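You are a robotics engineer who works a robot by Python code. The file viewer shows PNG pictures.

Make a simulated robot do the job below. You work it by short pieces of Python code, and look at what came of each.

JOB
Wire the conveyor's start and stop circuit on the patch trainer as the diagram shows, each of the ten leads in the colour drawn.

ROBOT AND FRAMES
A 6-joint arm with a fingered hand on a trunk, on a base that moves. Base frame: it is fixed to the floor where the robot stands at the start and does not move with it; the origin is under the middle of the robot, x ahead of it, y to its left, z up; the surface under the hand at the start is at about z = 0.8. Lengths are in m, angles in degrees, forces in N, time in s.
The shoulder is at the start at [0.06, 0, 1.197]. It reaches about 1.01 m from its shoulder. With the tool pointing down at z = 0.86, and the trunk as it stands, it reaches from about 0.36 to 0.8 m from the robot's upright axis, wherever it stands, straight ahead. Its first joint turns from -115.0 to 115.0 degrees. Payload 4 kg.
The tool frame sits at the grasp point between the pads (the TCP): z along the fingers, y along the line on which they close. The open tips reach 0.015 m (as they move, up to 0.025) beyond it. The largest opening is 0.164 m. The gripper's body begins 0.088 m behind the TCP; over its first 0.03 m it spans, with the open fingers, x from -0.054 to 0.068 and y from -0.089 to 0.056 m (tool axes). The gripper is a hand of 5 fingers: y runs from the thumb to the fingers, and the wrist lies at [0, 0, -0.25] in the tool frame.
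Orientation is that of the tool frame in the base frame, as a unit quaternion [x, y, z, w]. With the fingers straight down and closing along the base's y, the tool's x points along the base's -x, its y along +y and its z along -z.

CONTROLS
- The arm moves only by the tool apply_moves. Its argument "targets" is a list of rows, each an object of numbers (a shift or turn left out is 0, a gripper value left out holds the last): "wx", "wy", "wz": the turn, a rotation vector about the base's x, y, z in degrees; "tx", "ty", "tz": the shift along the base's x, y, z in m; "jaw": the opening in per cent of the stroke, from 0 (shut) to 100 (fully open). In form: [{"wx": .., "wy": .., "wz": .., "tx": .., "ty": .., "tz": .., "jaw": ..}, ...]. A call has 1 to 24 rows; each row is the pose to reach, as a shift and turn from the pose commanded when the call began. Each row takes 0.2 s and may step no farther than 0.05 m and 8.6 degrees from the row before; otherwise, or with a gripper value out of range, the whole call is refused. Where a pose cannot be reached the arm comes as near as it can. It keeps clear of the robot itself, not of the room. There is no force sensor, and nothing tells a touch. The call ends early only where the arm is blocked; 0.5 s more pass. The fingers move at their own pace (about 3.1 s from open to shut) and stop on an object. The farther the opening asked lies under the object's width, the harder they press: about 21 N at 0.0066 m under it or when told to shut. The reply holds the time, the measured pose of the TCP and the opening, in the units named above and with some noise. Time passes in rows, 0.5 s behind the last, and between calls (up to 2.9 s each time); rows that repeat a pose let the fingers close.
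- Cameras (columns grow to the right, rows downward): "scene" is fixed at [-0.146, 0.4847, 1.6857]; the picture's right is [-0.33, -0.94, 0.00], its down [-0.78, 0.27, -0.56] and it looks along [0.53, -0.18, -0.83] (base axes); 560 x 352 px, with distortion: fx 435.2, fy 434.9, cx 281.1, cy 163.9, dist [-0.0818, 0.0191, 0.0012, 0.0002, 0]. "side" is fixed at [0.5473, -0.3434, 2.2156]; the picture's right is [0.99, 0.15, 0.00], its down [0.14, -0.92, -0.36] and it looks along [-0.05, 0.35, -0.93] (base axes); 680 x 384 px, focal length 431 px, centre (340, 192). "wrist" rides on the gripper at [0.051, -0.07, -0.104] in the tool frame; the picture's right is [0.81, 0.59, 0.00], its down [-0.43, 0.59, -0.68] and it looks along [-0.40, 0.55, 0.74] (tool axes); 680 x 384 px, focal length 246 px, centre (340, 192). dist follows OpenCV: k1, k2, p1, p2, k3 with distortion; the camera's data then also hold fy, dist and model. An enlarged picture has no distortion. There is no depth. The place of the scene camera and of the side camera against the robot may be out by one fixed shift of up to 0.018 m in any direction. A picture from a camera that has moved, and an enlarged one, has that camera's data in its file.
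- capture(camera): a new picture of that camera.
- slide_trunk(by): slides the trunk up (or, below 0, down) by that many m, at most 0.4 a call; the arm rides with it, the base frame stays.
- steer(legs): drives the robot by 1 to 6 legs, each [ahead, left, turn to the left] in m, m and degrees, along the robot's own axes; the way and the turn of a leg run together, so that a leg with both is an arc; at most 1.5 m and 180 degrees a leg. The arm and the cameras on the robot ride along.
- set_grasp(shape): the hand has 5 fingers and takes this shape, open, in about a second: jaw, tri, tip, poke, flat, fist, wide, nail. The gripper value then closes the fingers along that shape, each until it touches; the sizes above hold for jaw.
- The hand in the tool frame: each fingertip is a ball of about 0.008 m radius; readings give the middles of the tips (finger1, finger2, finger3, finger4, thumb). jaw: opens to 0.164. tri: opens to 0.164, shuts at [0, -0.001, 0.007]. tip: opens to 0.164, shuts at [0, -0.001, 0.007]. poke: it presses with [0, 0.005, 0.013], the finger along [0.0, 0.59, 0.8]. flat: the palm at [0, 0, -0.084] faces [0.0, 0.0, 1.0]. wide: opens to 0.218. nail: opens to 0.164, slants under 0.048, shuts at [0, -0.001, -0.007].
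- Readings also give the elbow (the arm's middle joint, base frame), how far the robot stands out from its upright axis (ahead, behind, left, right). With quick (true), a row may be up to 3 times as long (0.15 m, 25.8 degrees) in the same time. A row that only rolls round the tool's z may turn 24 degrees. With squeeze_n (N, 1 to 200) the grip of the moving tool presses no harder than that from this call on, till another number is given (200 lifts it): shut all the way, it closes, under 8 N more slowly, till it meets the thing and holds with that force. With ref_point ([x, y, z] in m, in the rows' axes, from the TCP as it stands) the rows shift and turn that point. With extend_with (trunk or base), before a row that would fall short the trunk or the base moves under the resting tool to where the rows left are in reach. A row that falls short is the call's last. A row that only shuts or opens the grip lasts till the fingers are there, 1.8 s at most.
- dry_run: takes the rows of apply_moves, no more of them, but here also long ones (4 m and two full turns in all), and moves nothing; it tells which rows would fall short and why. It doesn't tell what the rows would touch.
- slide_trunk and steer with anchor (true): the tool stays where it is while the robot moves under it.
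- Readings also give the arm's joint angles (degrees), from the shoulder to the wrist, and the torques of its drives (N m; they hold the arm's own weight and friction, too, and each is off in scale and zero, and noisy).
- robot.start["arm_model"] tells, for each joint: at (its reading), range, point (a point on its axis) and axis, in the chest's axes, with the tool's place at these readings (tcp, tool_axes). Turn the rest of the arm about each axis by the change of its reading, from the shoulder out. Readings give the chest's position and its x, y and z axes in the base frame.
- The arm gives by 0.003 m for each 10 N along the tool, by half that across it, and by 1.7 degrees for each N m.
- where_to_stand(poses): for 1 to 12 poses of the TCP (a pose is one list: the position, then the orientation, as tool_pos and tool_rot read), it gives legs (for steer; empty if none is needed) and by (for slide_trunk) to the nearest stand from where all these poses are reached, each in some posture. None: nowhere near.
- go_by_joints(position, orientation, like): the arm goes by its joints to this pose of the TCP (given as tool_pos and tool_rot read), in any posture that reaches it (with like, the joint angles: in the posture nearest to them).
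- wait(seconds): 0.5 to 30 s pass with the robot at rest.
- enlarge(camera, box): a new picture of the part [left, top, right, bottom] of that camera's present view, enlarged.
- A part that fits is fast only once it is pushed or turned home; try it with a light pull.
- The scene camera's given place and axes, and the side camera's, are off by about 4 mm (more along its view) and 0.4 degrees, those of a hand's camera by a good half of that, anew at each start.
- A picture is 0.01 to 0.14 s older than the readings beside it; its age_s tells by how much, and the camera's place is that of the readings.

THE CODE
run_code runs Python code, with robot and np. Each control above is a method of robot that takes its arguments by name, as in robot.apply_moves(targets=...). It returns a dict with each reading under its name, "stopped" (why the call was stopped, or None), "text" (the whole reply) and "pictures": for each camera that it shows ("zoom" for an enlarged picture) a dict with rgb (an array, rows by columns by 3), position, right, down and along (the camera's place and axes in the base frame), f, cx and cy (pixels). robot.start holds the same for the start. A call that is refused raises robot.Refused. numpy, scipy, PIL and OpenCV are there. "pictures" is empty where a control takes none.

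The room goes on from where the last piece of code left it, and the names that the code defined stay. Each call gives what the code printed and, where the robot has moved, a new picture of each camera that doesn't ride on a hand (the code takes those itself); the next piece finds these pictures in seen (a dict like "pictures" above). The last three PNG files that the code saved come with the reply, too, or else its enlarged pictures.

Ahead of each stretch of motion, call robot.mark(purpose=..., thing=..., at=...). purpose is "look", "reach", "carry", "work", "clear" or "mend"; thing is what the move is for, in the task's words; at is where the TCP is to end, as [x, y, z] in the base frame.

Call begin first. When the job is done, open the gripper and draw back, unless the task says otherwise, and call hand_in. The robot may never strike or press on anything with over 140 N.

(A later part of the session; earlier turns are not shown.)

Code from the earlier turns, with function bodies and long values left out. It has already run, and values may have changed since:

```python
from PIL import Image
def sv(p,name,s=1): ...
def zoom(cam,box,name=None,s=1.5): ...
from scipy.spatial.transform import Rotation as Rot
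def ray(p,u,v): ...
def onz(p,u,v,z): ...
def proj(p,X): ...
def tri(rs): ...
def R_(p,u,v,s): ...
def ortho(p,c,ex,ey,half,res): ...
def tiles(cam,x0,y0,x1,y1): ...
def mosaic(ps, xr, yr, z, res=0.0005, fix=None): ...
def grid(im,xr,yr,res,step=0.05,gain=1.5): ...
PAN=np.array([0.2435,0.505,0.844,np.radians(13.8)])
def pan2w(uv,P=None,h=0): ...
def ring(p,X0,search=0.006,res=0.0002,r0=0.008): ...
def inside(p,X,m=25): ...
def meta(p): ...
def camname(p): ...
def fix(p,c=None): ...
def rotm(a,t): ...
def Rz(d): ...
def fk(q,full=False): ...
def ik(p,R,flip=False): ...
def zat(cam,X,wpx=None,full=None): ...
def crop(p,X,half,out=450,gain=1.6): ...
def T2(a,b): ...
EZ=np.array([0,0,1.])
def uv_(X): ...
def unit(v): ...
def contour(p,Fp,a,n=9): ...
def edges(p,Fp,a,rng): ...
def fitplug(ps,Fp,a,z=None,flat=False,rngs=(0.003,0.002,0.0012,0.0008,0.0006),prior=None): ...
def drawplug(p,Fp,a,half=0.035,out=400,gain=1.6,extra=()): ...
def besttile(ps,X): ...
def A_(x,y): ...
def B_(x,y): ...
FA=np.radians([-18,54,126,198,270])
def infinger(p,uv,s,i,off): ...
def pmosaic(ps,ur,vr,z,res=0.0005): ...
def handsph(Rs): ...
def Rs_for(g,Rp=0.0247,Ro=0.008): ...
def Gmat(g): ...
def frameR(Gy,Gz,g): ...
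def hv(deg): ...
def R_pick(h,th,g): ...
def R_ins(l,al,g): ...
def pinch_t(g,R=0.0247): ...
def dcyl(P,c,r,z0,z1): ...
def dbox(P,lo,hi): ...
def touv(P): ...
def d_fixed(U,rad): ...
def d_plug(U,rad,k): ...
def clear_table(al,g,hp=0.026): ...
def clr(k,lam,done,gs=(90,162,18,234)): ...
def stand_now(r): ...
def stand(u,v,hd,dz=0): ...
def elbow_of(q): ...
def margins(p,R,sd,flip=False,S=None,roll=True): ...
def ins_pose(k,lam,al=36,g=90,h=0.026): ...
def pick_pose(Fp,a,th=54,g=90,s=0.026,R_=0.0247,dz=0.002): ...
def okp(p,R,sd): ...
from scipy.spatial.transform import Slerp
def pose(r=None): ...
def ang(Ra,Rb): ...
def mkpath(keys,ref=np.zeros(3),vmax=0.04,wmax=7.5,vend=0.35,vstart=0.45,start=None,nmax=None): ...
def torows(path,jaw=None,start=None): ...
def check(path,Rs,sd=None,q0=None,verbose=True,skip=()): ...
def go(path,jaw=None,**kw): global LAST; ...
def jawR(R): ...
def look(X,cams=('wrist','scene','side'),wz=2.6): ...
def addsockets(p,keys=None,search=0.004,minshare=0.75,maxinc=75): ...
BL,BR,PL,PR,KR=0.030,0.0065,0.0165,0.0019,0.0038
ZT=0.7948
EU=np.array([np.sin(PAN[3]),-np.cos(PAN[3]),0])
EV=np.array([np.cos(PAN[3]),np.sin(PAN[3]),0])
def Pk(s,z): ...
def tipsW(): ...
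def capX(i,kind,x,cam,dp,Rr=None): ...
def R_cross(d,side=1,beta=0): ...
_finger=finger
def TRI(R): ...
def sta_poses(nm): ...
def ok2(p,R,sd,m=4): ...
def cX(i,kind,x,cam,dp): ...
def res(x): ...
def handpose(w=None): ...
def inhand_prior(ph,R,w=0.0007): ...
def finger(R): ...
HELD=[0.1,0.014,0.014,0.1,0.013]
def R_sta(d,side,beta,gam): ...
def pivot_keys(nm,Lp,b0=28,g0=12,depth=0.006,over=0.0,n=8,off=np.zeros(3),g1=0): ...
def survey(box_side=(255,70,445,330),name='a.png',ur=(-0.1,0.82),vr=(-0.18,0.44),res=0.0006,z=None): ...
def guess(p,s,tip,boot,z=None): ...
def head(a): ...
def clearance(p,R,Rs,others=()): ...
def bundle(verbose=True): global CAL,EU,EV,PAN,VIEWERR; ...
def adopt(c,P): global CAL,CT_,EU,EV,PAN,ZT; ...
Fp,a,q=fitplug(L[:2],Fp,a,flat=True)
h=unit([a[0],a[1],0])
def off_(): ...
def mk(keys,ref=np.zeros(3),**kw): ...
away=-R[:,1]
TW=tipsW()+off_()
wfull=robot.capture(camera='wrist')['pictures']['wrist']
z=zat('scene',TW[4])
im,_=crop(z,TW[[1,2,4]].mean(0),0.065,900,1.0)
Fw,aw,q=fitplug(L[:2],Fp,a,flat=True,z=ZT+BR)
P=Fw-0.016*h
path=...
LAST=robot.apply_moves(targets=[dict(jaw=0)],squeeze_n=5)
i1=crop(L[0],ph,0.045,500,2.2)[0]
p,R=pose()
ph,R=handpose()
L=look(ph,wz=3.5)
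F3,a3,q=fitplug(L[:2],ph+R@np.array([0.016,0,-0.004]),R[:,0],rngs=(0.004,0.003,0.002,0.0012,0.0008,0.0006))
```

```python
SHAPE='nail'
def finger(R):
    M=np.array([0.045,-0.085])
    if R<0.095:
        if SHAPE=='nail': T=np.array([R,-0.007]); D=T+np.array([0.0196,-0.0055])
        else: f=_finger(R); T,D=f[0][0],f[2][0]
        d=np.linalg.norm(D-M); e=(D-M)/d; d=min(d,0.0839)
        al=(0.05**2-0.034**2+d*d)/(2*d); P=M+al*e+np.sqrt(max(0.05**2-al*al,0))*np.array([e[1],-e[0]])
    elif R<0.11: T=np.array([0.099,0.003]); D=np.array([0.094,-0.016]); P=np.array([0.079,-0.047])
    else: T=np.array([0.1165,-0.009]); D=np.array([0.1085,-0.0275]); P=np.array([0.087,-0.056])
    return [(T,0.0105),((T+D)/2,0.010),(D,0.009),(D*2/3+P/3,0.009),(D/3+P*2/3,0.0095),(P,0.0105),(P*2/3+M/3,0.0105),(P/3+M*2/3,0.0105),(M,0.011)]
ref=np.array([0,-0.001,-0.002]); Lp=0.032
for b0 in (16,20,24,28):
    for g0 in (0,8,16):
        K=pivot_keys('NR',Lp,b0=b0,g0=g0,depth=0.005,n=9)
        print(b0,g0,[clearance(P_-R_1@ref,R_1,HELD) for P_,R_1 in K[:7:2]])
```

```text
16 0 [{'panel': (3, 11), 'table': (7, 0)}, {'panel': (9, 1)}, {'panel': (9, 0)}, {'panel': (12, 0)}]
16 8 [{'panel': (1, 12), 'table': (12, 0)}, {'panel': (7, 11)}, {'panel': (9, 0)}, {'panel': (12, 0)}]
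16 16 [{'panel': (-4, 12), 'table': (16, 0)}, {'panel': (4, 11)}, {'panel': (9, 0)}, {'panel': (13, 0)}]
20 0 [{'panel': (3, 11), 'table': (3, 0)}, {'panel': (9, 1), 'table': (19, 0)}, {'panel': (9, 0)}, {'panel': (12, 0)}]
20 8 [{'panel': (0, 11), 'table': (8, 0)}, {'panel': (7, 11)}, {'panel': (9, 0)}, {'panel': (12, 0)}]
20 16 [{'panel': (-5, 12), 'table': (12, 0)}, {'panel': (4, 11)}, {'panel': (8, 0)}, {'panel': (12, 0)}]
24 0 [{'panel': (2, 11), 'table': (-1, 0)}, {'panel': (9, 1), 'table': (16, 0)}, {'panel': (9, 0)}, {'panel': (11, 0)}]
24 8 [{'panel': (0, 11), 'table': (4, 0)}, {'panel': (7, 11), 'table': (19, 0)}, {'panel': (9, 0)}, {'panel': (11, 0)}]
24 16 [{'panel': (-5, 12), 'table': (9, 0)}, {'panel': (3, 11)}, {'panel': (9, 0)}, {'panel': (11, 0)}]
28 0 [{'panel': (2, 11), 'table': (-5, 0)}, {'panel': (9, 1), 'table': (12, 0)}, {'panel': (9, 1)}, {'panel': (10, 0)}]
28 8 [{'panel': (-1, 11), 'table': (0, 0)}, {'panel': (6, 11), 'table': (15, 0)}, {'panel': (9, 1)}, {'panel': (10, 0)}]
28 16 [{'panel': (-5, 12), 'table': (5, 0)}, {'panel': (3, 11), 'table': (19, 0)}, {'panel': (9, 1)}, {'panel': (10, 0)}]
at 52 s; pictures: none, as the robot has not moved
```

```python
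robot.mark(purpose='work',thing='red plug, turn upright at the panel corner',at=[float(x) for x in pan2w((0.418,-0.068),h=0.027)])
d=hv(180); K=pivot_keys('NR',Lp,b0=19,g0=2,depth=0.006,n=13)
ph,R=handpose(); Rm=Slerp([0,1],Rot.from_matrix([R,K[0][1]]))(0.6).as_matrix()
path=mk([(K[0][0]-0.018*d-0.012*EV+0.004*EZ,Rm),(K[0][0]-0.005*d+0.001*EZ,K[0][1])],ref,vmax=0.01,wmax=7)
check(path,HELD); go(path)
def inhand(FH,AH,cams=('wrist','scene','side'),rngs=(0.004,0.003,0.002,0.0012,0.0008,0.0006),half=0.045,extra=(),prior=None):
    ph,R=handpose(); L=look(ph+R@FH,cams,wz=3.2)
    F3,a3,q=fitplug(L,ph+R@FH,R@AH,rngs=rngs,prior=prior); fh,ah=R.T@(F3-ph),R.T@a3
    print('front',fh*1000,'axis',ah,'psi %.0f'%np.degrees(np.arctan2(ah[2],abs(ah[0]))),q,'tip',uv_(F3+PL*a3)[:2],'%.1f mm over the panel'%(((F3+PL*a3)[2]-PAN[2])*1000))
    return fh,ah,F3,a3,L,np.hstack([drawplug(x,F3,a3,half,500,2.0,extra=extra) for x in L])
FH,AH,F3,a3,L,im=inhand(np.array([0.0156,-0.003,-0.003]),np.array([1.,0,0]),extra=[pan2w((0.416,-0.078))]); Image.fromarray(im).save('c.png'); print(LAST['fingertips'])
```

```text
rows 11 joint margin 9 chest 0.082 step 22 min q5 9 end [ 21.  32. 137. -74.  19.  51.] {'panel': 9, 'table': 10}
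t 54.4 err mm [ 0.1  3.1 -1.3] deg 0.46 width 0.0093 q [20.7, 32.6, 0.0, 136.8, -73.6, 19.5, 50.7]
front [16.3711 -3.9604 -4.165 ] axis [ 1.     -0.0064 -0.0046] psi -0 (43, 58) tip [ 0.4199 -0.0694] -4.7 mm over the panel
[[0.0919, -0.0309, 0.0032], [0.0066, 0.011, -0.0074], [-0.0075, 0.0115, -0.0071], [-0.096, -0.0311, 0.0025], [0.0008, -0.013, -0.007]]
at 55 s; pictures: scene, side, c.png
```

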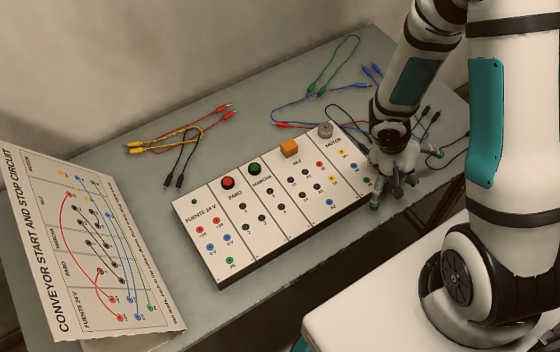

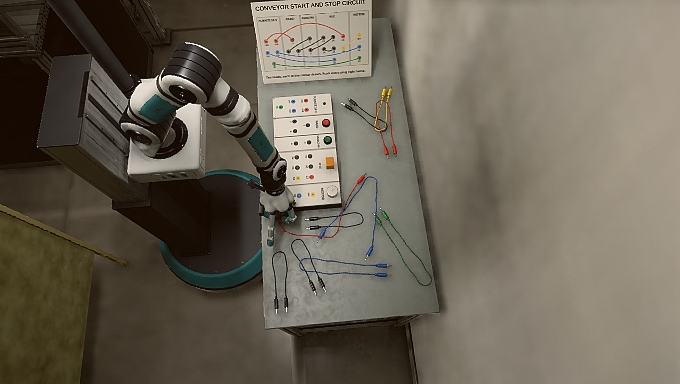

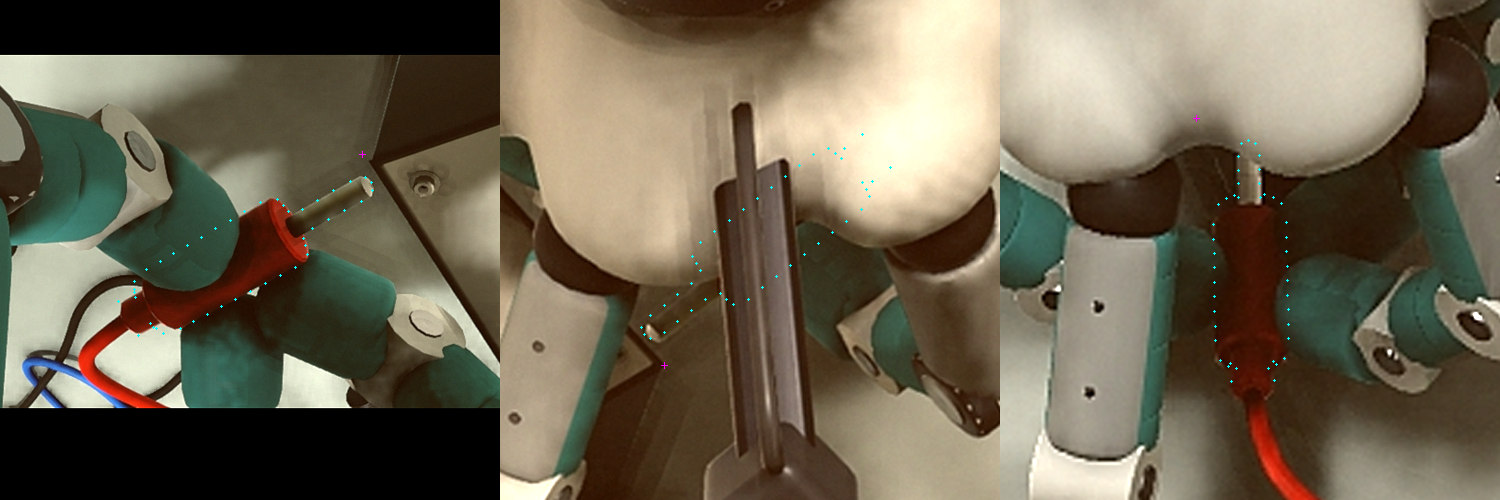

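```python
p,R=pose(); ref=FH-0.016*AH; Lp=0.0325
K=pivot_keys('NR',Lp,b0=19,g0=2,n=19); tipdes=pan2w((0.4135,-0.067),h=-0.0075)
off=(p+R@ref+(tipdes-(F3+PL*a3)))-K[0][0]; K=[(P_+off,R_1) for P_,R_1 in K]
pv=mkpath(K[:5],ref,vmax=0.003,wmax=3); go(pv); print(LAST['fingertips'],LAST['gripper_width'])
ah=np.array([np.cos(0.3),0,np.sin(0.3)])
FH1,AH1,F3,a3,L,im=inhand(ref+0.016*ah,ah); Image.fromarray(im).save('c.png')
```

```text
t 56.6 err mm [ 0.  -0.1  1.7] deg 0.19 width 0.0089 q [22.1, 30.7, 0.0, 136.9, -61.0, 16.3, 36.9]
[[0.0919, -0.0309, 0.0032], [0.0074, 0.011, -0.0074], [-0.0082, 0.0112, -0.0081], [-0.096, -0.0311, 0.0025], [0.0008, -0.013, -0.007]] 0.0089
front [15.6942 -4.1972  1.0829] axis [0.9433 0.0478 0.3283] psi 19 (43, 67) tip [ 0.4157 -0.0671] -6.0 mm over the panel
at 57 s; pictures: scene, side, c.png
```

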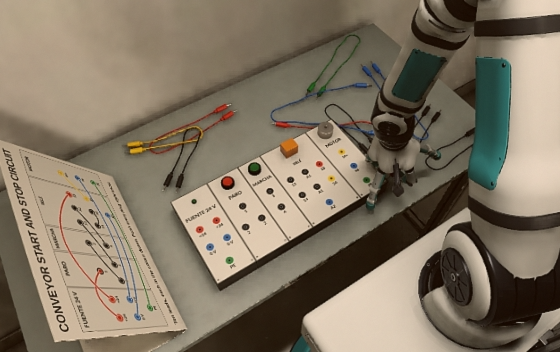

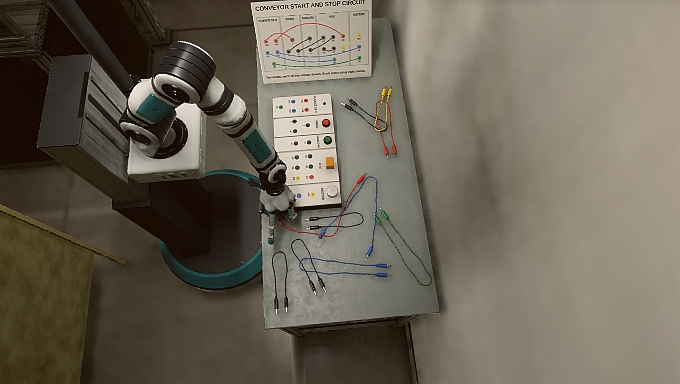

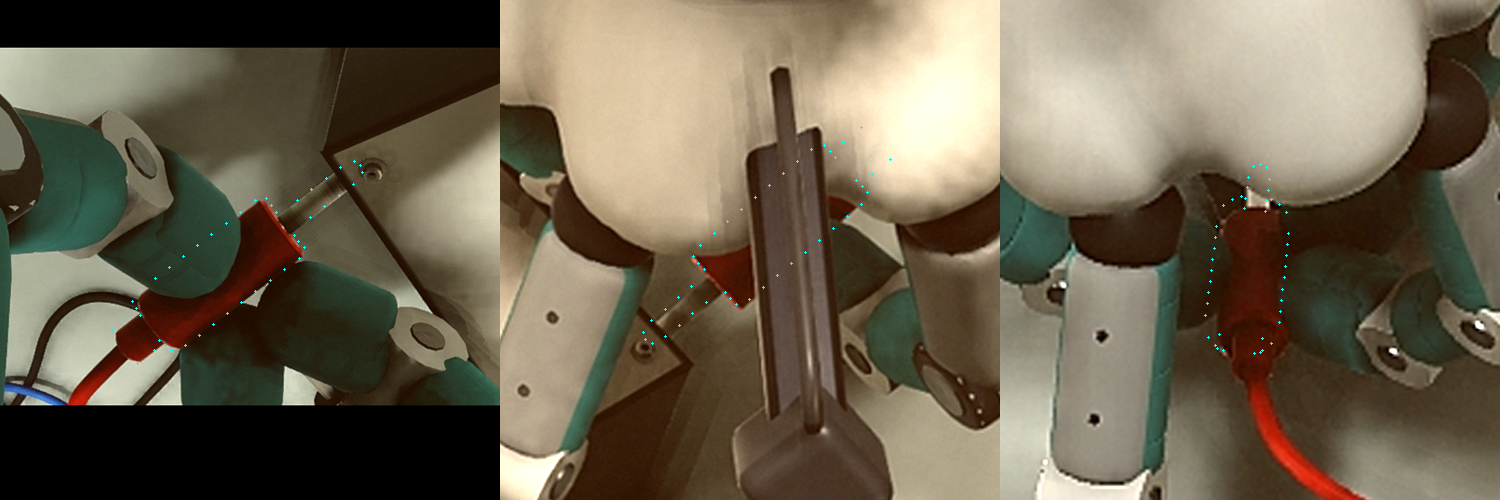

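```python
def goon(K,i0,i1,ref):
    p,R=pose(); o=(p+R@ref)-K[i0][0]
    return go(mkpath([(P_+o,R_1) for P_,R_1 in K[i0+1:i1+1]],ref,vmax=0.003,wmax=3))
goon(K,4,9,ref); print(LAST['fingertips'],LAST['gripper_width'])
ah=np.array([np.cos(0.77),0,np.sin(0.77)])
FH1,AH1,F3,a3,L,im=inhand(ref+0.016*ah,ah); print('centre',(FH1-0.016*AH1)*1000); Image.fromarray(im).save('c.png')
```

```text
t 58.3 err mm [-0.6 -0.4 -2.3] deg 0.32 width 0.0083 q [24.6, 28.7, 0.0, 136.8, -37.9, 14.4, 12.0]
[[0.0919, -0.0309, 0.0032], [0.0069, 0.0077, -0.0093], [-0.0082, 0.0112, -0.0081], [-0.0956, -0.0305, 0.0014], [-0.0005, -0.012, -0.0086]] 0.0083
front [ 9.0206 -0.6442  9.4063] axis [0.7796 0.0565 0.6237] psi 39 (46, 63) tip [ 0.4155 -0.0639] -9.8 mm over the panel
centre [-3.4528 -1.5482 -0.5735]
at 58 s; pictures: scene, side, c.png
```

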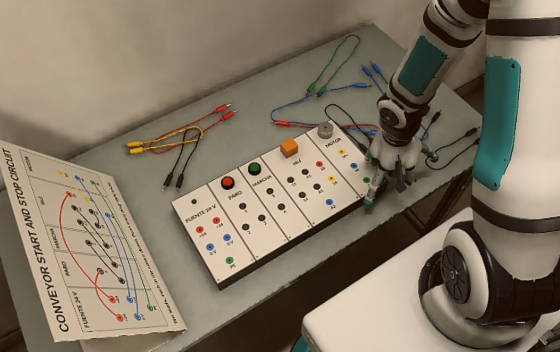

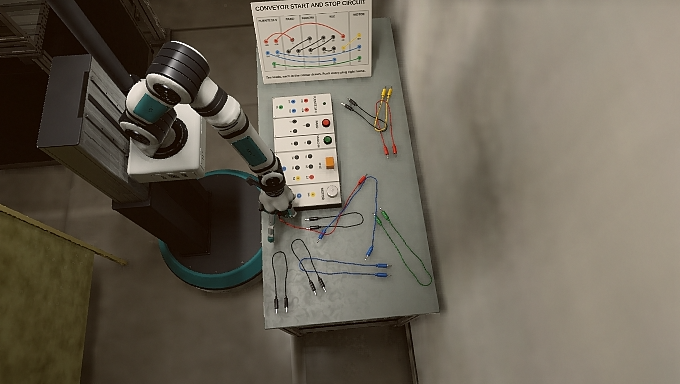

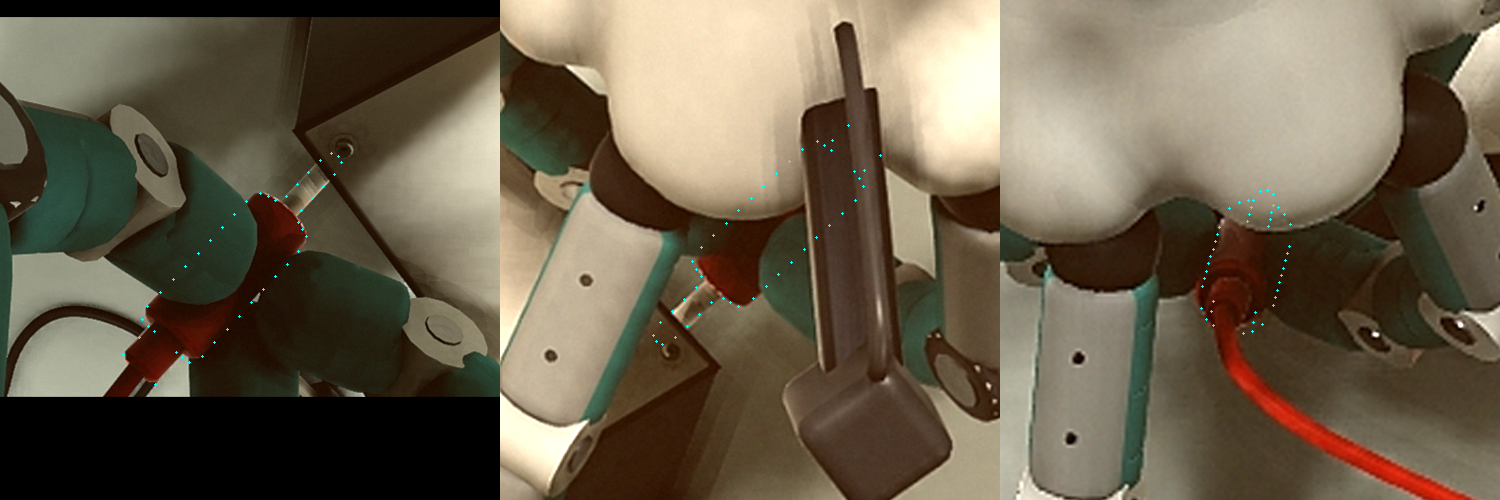

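```python
goon(K,9,14,ref); print(LAST['fingertips'],LAST['gripper_width'])
ah=np.array([np.cos(1.15),0,np.sin(1.15)])
FH1,AH1,F3,a3,L,im=inhand(ref+np.array([-0.002,0,0])+0.016*ah,ah); print('centre',(FH1-0.016*AH1)*1000); Image.fromarray(im).save('c.png')
```

```text
t 60.0 err mm [-0.6 -1.7  0. ] deg 0.28 width 0.0084 q [26.6, 27.7, 0.0, 136.6, -16.4, 14.8, -11.0]
[[0.0919, -0.0309, 0.0032], [0.0055, 0.0085, -0.0093], [-0.0076, 0.0117, -0.0071], [-0.0929, -0.0302, 0.0028], [-0.0007, -0.0108, -0.008]] 0.0084
front [ 3.2958 -2.5647 10.3594] axis [0.2123 0.1688 0.9625] psi 78 (38, 54) tip [ 0.4203 -0.0643] -9.6 mm over the panel
centre [-0.1007 -5.2663 -5.0407]
at 60 s; pictures: scene, side, c.png
```

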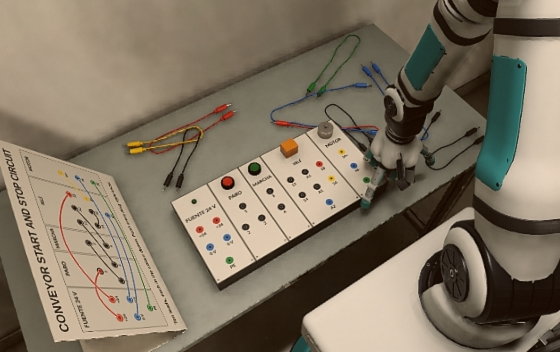

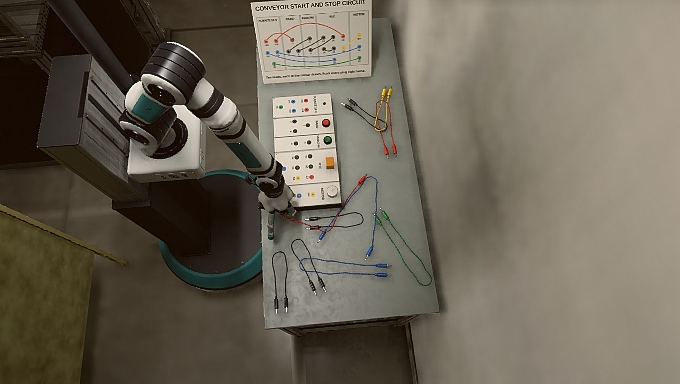

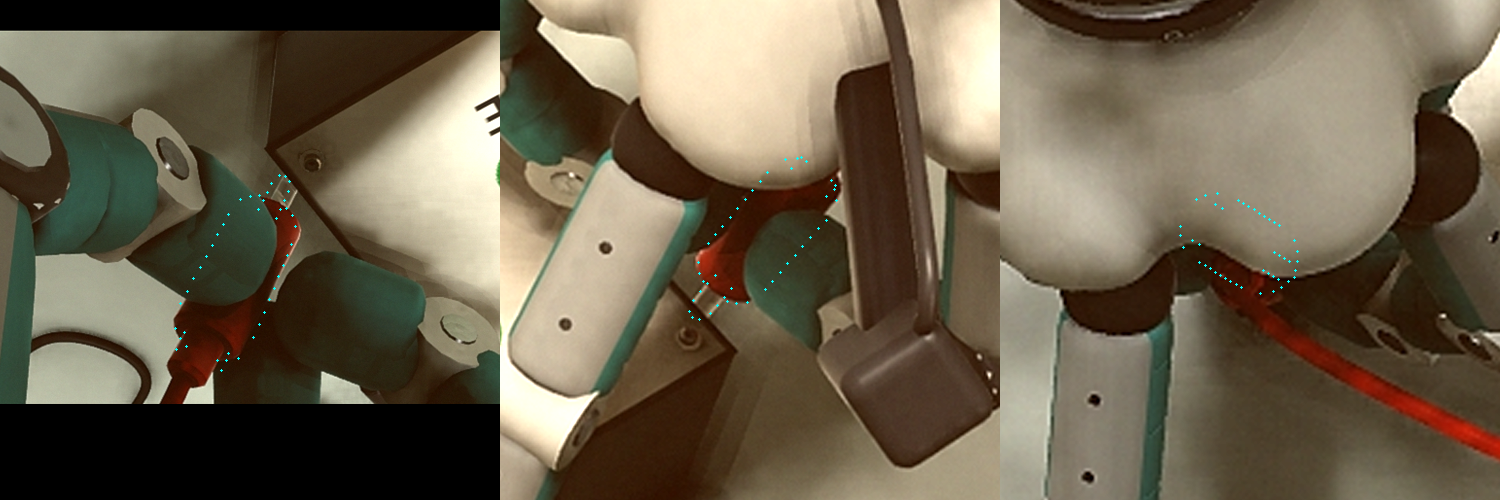

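```python
goon(K,14,18,ref); print(LAST['fingertips'],LAST['gripper_width'])
ph,R=handpose(); L=look(ph+0.0*EZ,wz=3.2); im0=np.hstack([crop(q,ph-0.005*EZ,0.045,500,2.2)[0] for q in L])
p,R=pose(); go(mkpath([(p+0.004*EU+0.004*EZ,R),(p+0.004*EU+0.02*EZ,R)],vmax=0.008)); print(LAST['fingertips'],LAST['gripper_width'])
ph,R=handpose(); L=look(ph+0.0*EZ,wz=3.2); im1=np.hstack([crop(q,ph-0.005*EZ,0.045,500,2.2)[0] for q in L])
Image.fromarray(np.vstack([im0,im1])).save('c.png')
```

```text
t 61.5 err mm [0.4 1.8 0.9] deg 0.11 width 0.0078 q [28.2, 27.3, 0.0, 136.3, 0.4, 16.4, -28.8]
[[0.1044, -0.034, -0.0037], [0.0071, 0.0084, -0.0089], [-0.0071, 0.0099, -0.0087], [-0.1052, -0.0341, -0.004], [-0.0007, -0.0108, -0.008]] 0.0078
t 63.4 err mm [-0.1  0.7  1.4] deg 0.00 width 0.0 q [28.9, 23.9, 0.0, 136.7, 0.3, 19.4, -29.4]
[[0.0961, -0.0313, 0.0015], [0.0064, 0.0053, -0.0061], [-0.0064, 0.0059, -0.0049], [-0.0961, -0.031, 0.0016], [0.0002, -0.0065, -0.0066]] 0.0
at 63 s; pictures: scene, side, c.png
```

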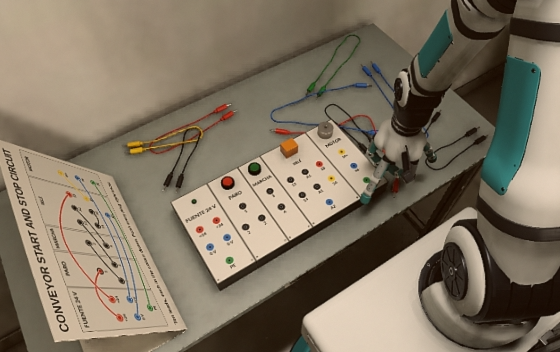

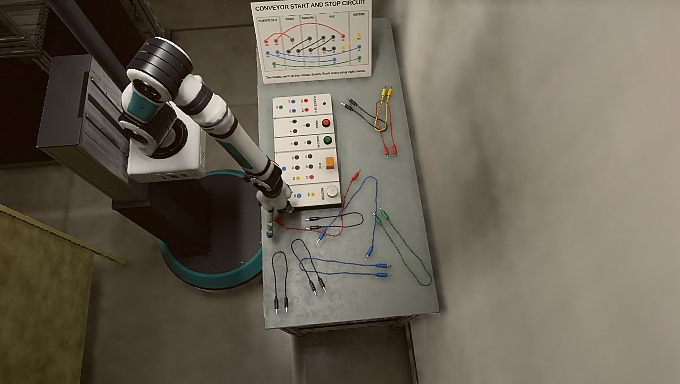

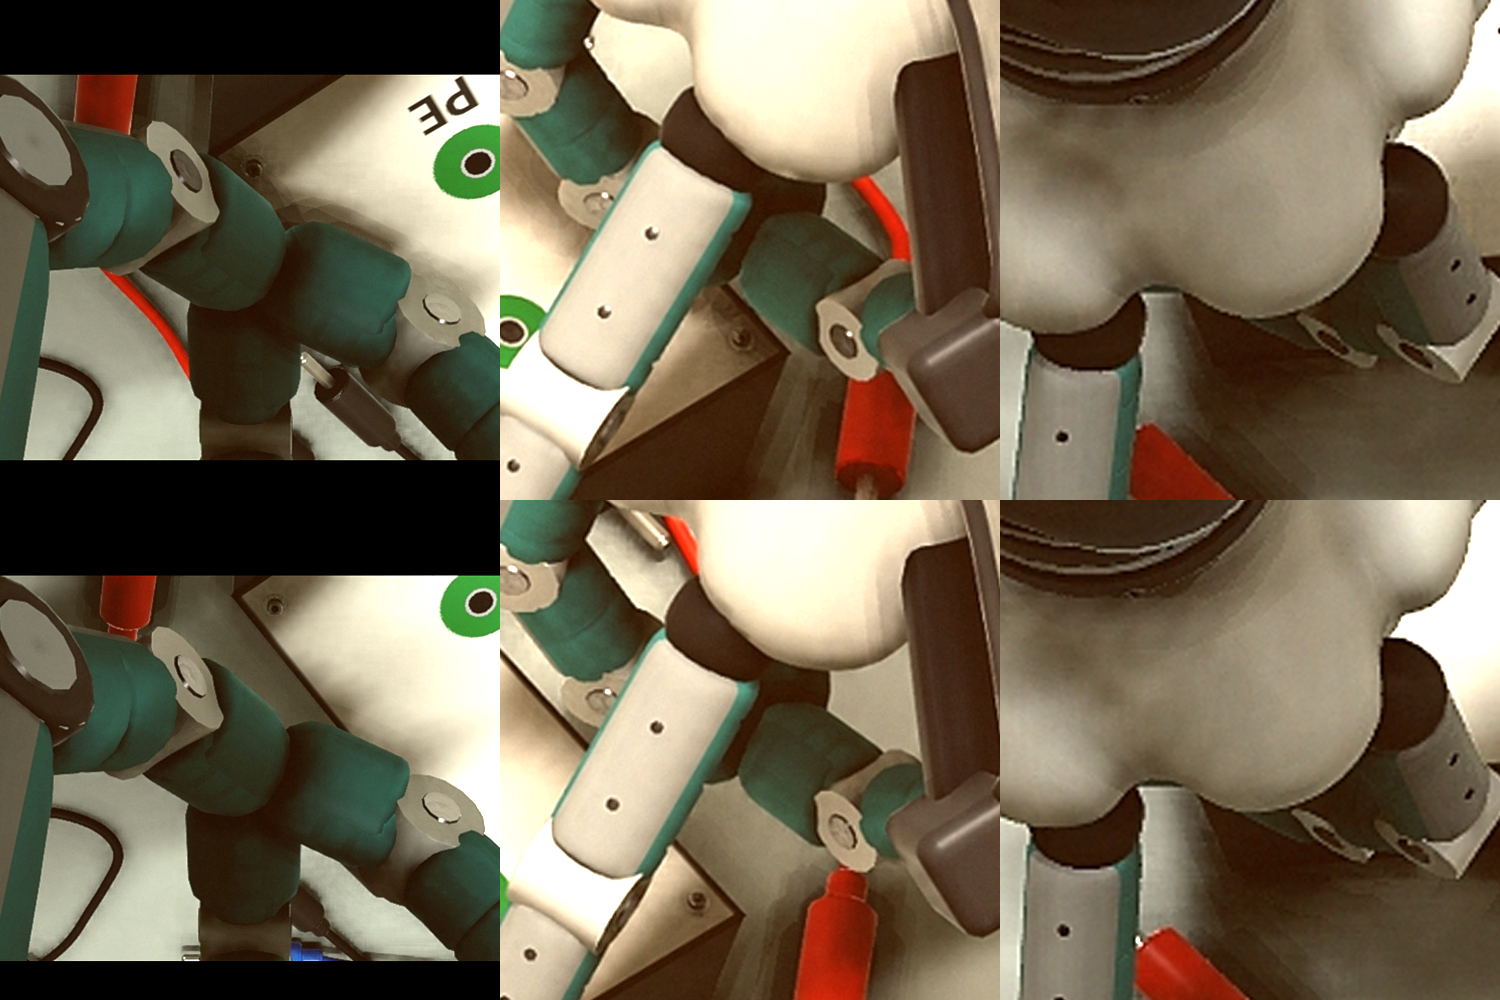

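```python
wfull=robot.capture(camera='wrist')['pictures']['wrist']; sv({'rgb':np.clip(wfull['rgb']*1.8,0,255)},'b.png',1.8)
z=zat('scene',pan2w((0.45,-0.09),h=-0.04)); sv({'rgb':np.clip(z['rgb']*1.8,0,255)},'a.png',2)
z2=zat('side',pan2w((0.45,-0.05),h=-0.04)); sv({'rgb':np.clip(z2['rgb']*1.8,0,255)},'c.png',1.8)
```

```text
at 63 s; pictures: b.png, a.png, c.png
```

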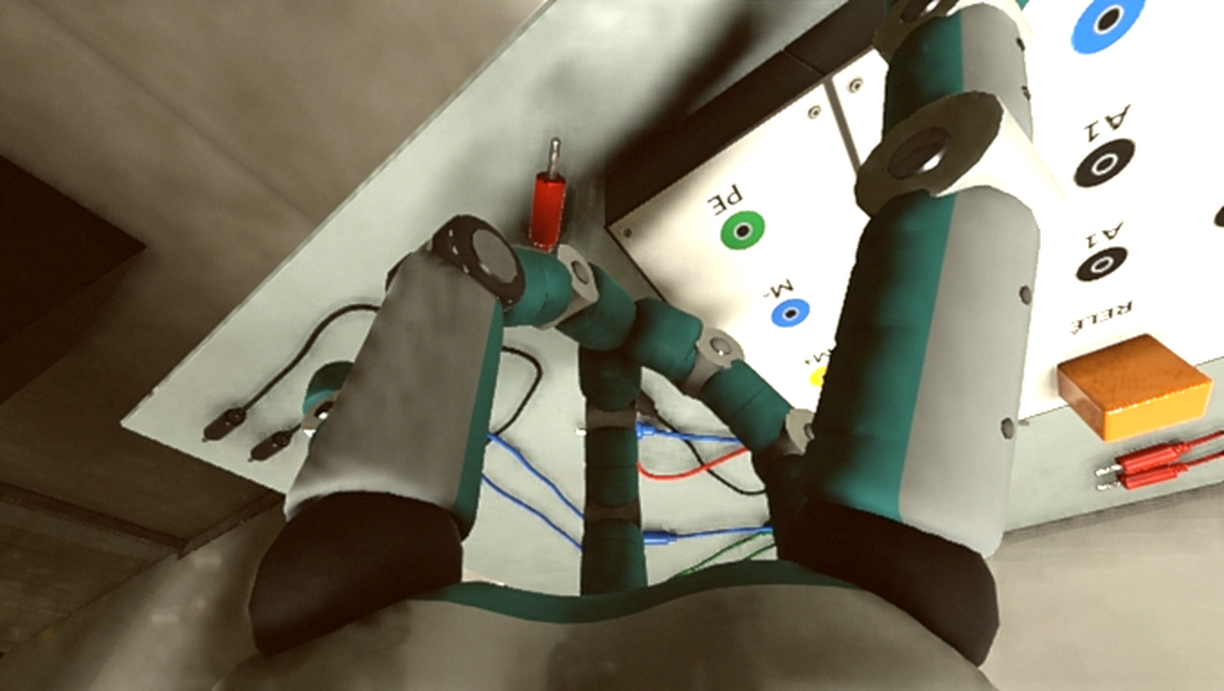

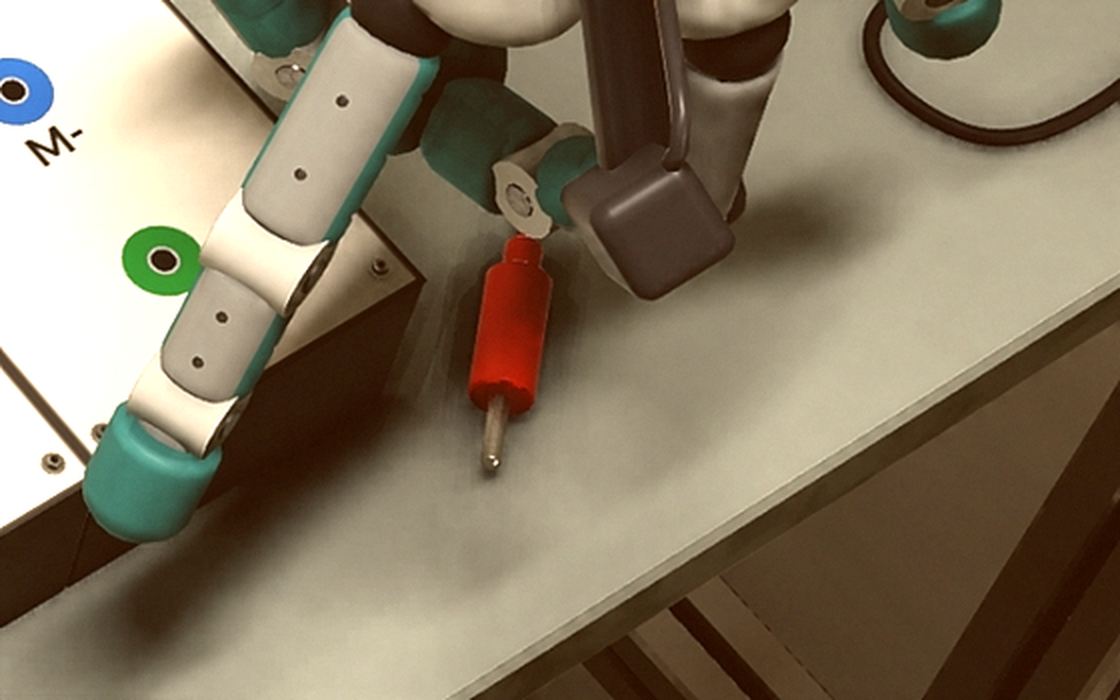

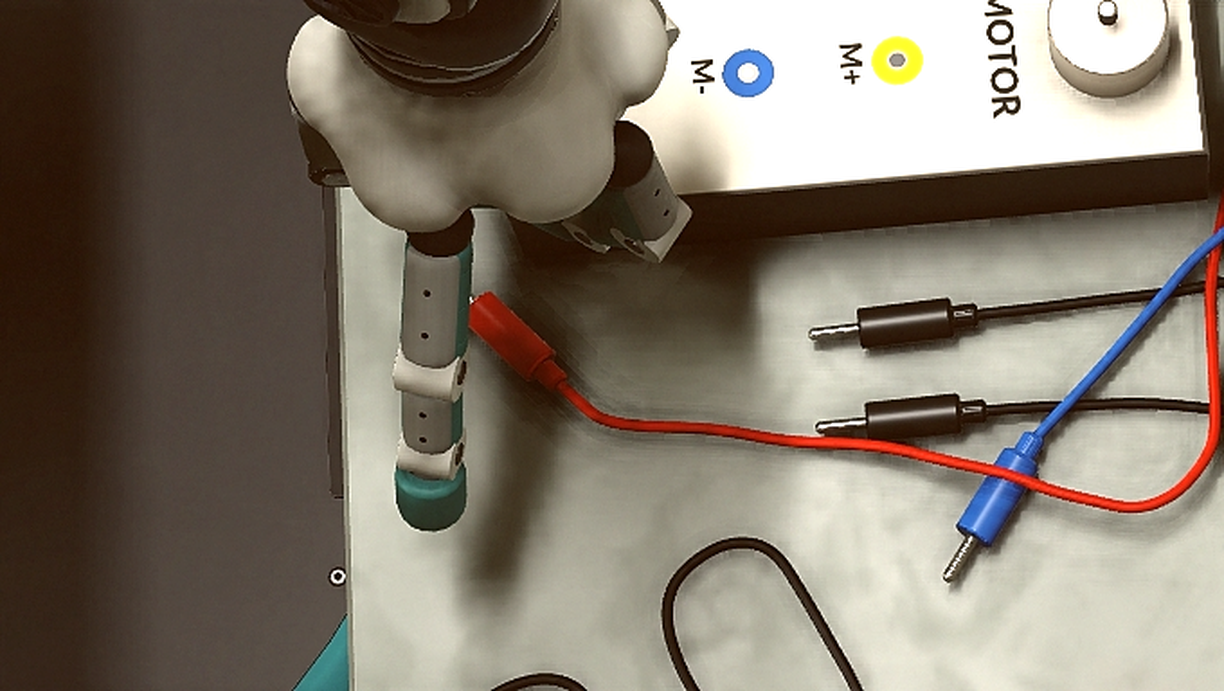

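```python
Fp,a=guess(z,2,(490,470),(526,240)); L=[z,z2,zat('wrist',Fp-0.005*a,200,wfull)]
Fp,a,q=fitplug(L,Fp,a,flat=True,rngs=(0.004,0.003,0.002,0.0012,0.0008,0.0006)); print(uv_(Fp),head(a),q)
h=unit([a[0],a[1],0]); R=R_cross(h,1); away=-R[:,1]
P=Fp-0.019*h; P[2]=ZT+0.004
for dz,da in ((0.02,0),(0.009,0.001),(0.006,0.006),(0,0.009)): print(clearance(P+dz*EZ+da*away,R,TRI(0.02)))
robot.mark(purpose='mend',thing='red lead, first plug',at=[float(x) for x in P])
path=mk([(P+0.055*EZ+0.012*away,Slerp([0,1],Rot.from_matrix([pose()[1],R]))(0.85).as_matrix()),(P+0.022*EZ+0.001*away,R)],vmax=0.012,wmax=7)
check(path,TRI(0.021)); go(path,15.5,squeeze_n=200); print(LAST['fingertips'])
L=look(Fp-0.01*a,('wrist','scene'),wz=3.2); ph,R_=handpose(); 
Fw,aw,q=fitplug(L[:1],Fp,a,flat=True,z=ZT+BR); print('plug in hand',R_.T@(Fw-0.019*aw-ph),R_.T@aw,q,(Fw-Fp)*1000)
Image.fromarray(np.hstack([drawplug(q,Fw,aw,0.05,500,2.0) for q in L])).save('c.png')
```

```text
[ 0.4326 -0.0928  0.8025] -138.73716702932313 (71, 88)
{'panel': (-15, 11)}
{'panel': (-16, 12), 'table': (10, 9)}
{'panel': (-15, 13), 'table': (7, 9)}
{'panel': (-14, 14), 'table': (1, 9)}
rows 11 joint margin 10 chest 0.090 step 8 min q5 11 end [ 34.  34. 134.   0.  11. -75.] {'panel': -10, 'table': 29}
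t 66.1 err mm [ 0.3 -0.2  9.6] deg 1.97 width 0.0261 q [35.3, 33.1, 0.0, 134.2, 8.6, 13.1, -85.5]
[[0.1102, -0.0358, -0.0088], [0.0101, 0.011, -0.0123], [-0.0129, 0.0179, -0.007], [-0.1125, -0.0372, -0.0106], [-0.0001, -0.0206, -0.0071]]
plug in hand [-0.0013 -0.0007  0.0297] [ 0.9999 -0.0016  0.012 ] (37, 38) [ 0.4993  1.3694 -0.5796]
at 66 s; pictures: scene, side, c.png
```

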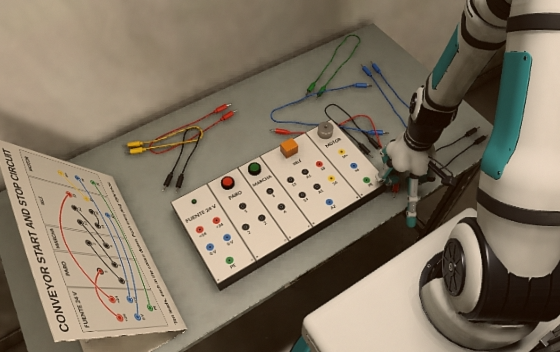

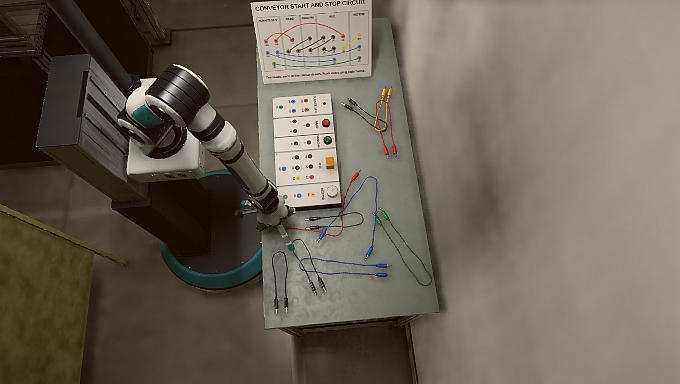

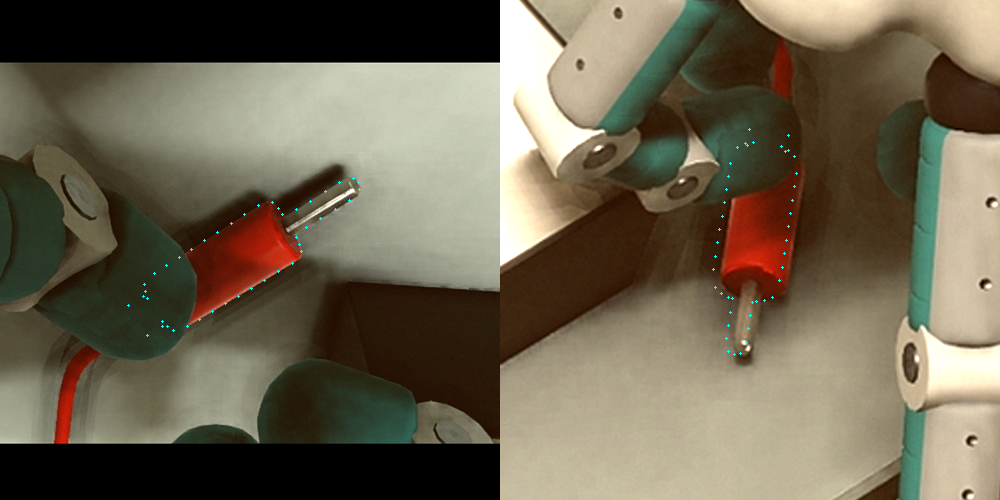

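```python
p,R=pose(); go(mkpath([(p+0.014*EZ+0.004*EU,R)],vmax=0.008)); print(LAST['fingertips'])
_fing=finger
def finger(R):
    global SHAPE
    keep=SHAPE
    if 0.03<R<0.095: SHAPE='tri'
    f=_fing(R); SHAPE=keep; return f
def safe(path,Rs,jaw=None,tol=-0.001,ignore=(),skip=(),**kw):
    c=check(path,Rs,skip=skip)
    bad=c is None or c['jm']<1 or c['chest']<0.01 or c['step']>45 or any(v<tol for k,v in c['worst'].items() if k not in ignore)
    if bad: print('NOT RUN'); return False
    return go(path,jaw,**kw)
print(addsockets(zat('scene',pan2w((0.34,0.0)))))
for dh in (-120,-126,-132):
    for uv in ((0.447,-0.090),(0.450,-0.088)):
        R=R_cross(hv(dh),1); P=pan2w(uv); P[2]=ZT+0.020
        tips=np.array([[np.cos(x),np.sin(x),0] for x in FA[[1,2,4]]])*0.036@R.T+P
        print(dh,uv,clearance(P,R,TRI(0.036)),np.round((tips-Fp)@np.cross(h,EZ)*1000),np.round((Fp-tips)@h*1000))
```

```text
t 67.4 err mm [ 0.3 -3.3 -7.9] deg 0.98 width 0.0244 q [35.5, 31.6, 0.0, 134.6, 4.5, 13.6, -81.7]
[[0.1102, -0.0358, -0.0088], [0.0104, 0.021, -0.0037], [-0.0129, 0.0179, -0.007], [-0.1125, -0.0372, -0.0106], [-0.0001, -0.0206, -0.0071]]
[('A1u', [-0.0, 0.0]), ('23', [-0.0, 0.1]), ('14', [-0.1, -0.0]), ('A1l', [-0.1, 0.0]), ('24', [-0.0, 0.0]), ('M+', [-0.0, 0.1]), ('M-', [-0.0, 0.0]), ('PEm', [0.1, 0.0])]
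-120 (0.447, -0.09) {'panel': (-2, 22), 'table': (3, 9)} [ 13.  27. -41.] [-17.  23.  24.]
-120 (0.45, -0.088) {'panel': (1, 22), 'table': (3, 9)} [ 13.  27. -42.] [-13.  27.  28.]
-126 (0.447, -0.09) {'panel': (1, 9), 'table': (3, 9)} [ 16.  26. -42.] [-14.  27.  21.]
-126 (0.45, -0.088) {'panel': (0, 9), 'table': (3, 9)} [ 16.  25. -43.] [-11.  30.  24.]
-132 (0.447, -0.09) {'panel': (-3, 13), 'table': (3, 9)} [ 19.  24. -43.] [-12.  30.  17.]
-132 (0.45, -0.088) {'panel': (-5, 12), 'table': (3, 9)} [ 19.  24. -44.] [-8. 34. 20.]
at 67 s; pictures: scene, side, 342_zoom.png
```

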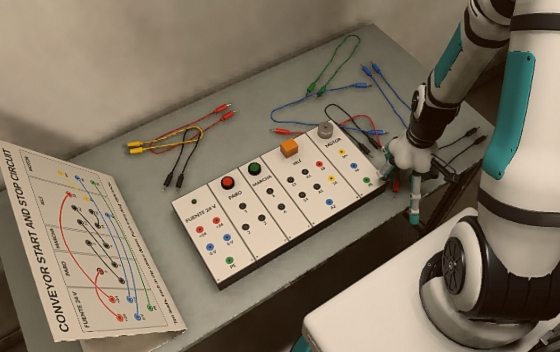

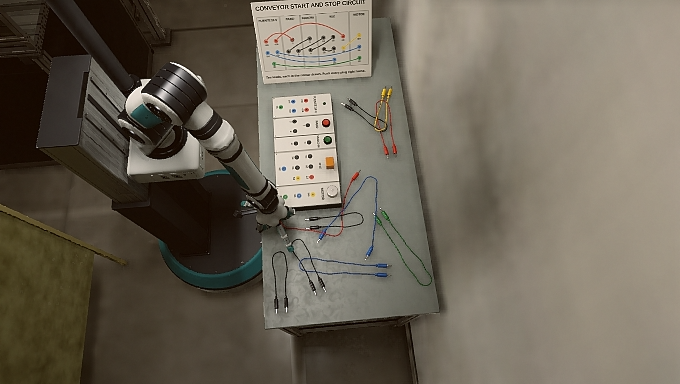

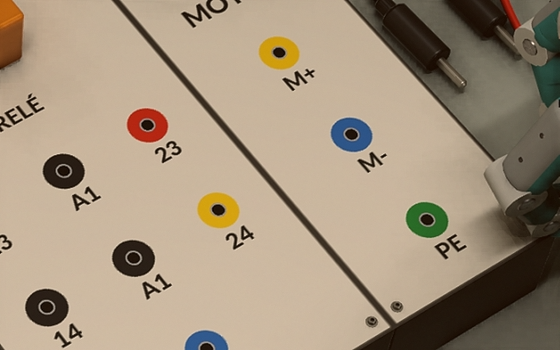

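```python
R=R_cross(hv(-124),1); P=pan2w((0.4455,-0.094)); P[2]=ZT+0.021
print(clearance(P,R,TRI(0.036)))
away=-R_cross(h,1)[:,1]; dr=unit(away+0.35*EU)
path=mk([(P+0.045*EZ+0.003*dr,R),(P+0.03*EZ,R),(P+0.004*EZ,R),(P+0.0*EZ+0.006*dr,R),(P+0.027*dr,R)],vmax=0.006,wmax=4)
for pp,RR in path[:5]: print(clearance(pp,RR,TRI(0.036)))
safe(path[:],TRI(0.036),jawR(0.036),tol=-0.003); print(LAST['fingertips'])
ph,R=handpose(); L=look(ph-0.012*EZ+0.015*R[:,1],('wrist','scene','side'),wz=2.6)
Image.fromarray(np.hstack([drawplug(q,Fp+0.015*away,a,0.06,500,2.0) for q in L])).save('c.png')
```

```text
{'panel': (1, 22), 'table': (4, 9)}
{'panel': (-9, 9)}
{'panel': (-8, 9)}
{'panel': (-1, 9)}
{'panel': (5, 9)}
{'panel': (12, 9)}
rows 19 joint margin 9 chest 0.072 step 3 min q5 10 end [ 39.  35. 135.  -0.  10. -96.] {'panel': -9, 'table': 9}
NOT RUN
[[0.1102, -0.0358, -0.0088], [0.0104, 0.021, -0.0037], [-0.0129, 0.0179, -0.007], [-0.1125, -0.0372, -0.0106], [-0.0001, -0.0206, -0.0071]]
at 67 s; pictures: c.png
```

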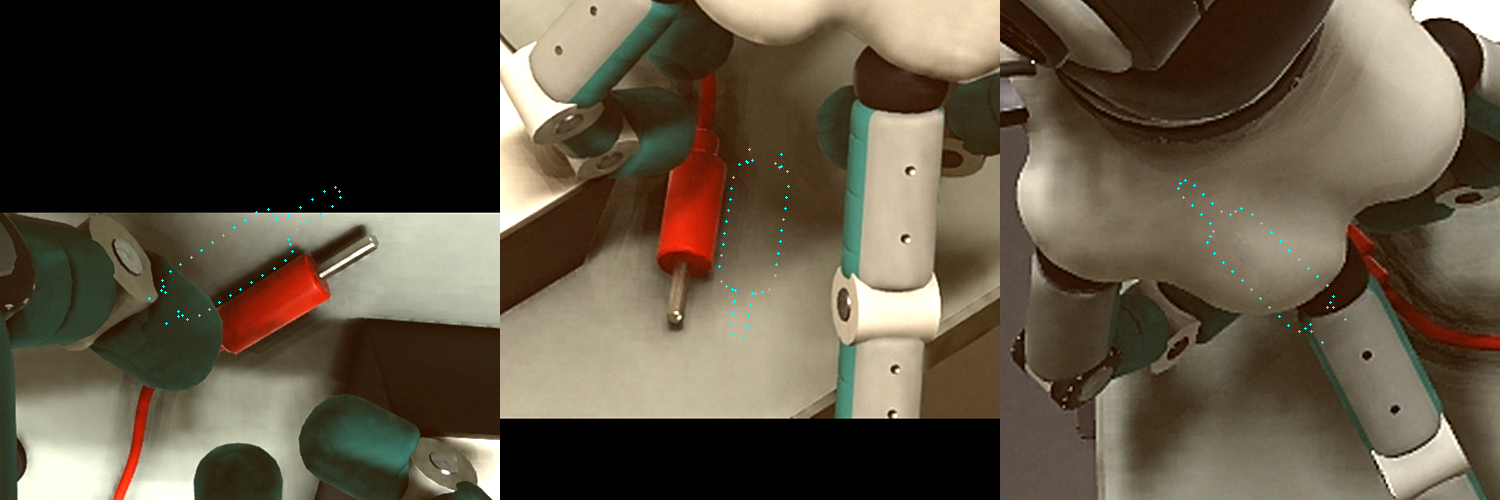

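```python
c1=check(path[:3],TRI(0.021)); c2=check(path[3:],TRI(0.036))
if c2['worst']['panel']>-0.002:
    go(path,[None]*3+[jawR(0.036)]*(len(path)-3)); print(LAST['fingertips'])
ph,R=handpose(); L=look(ph-0.012*EZ+0.015*R[:,1],('wrist','scene','side'),wz=2.6)
Image.fromarray(np.hstack([drawplug(q,Fp+0.015*away,a,0.06,500,2.0) for q in L])).save('c.png')
```

```text
rows 3 joint margin 11 chest 0.091 step 2 min q5 14 end [ 35.  29. 136.   3.  15. -85.] {'panel': 7}
rows 16 joint margin 9 chest 0.072 step 5 min q5 10 end [ 39.  35. 135.  -0.  10. -96.] {'panel': 5, 'table': 9}
t 71.5 err mm [ 0.7  2.8 -1.7] deg 0.52 width 0.0557 q [39.2, 35.3, 0.0, 135.5, -3.2, 9.0, -92.0]
[[0.1102, -0.0358, -0.0088], [0.0211, 0.0298, -0.0039], [-0.02, 0.0293, -0.0029], [-0.1125, -0.0372, -0.0106], [0.0004, -0.0355, -0.003]]
at 72 s; pictures: scene, side, c.png
```

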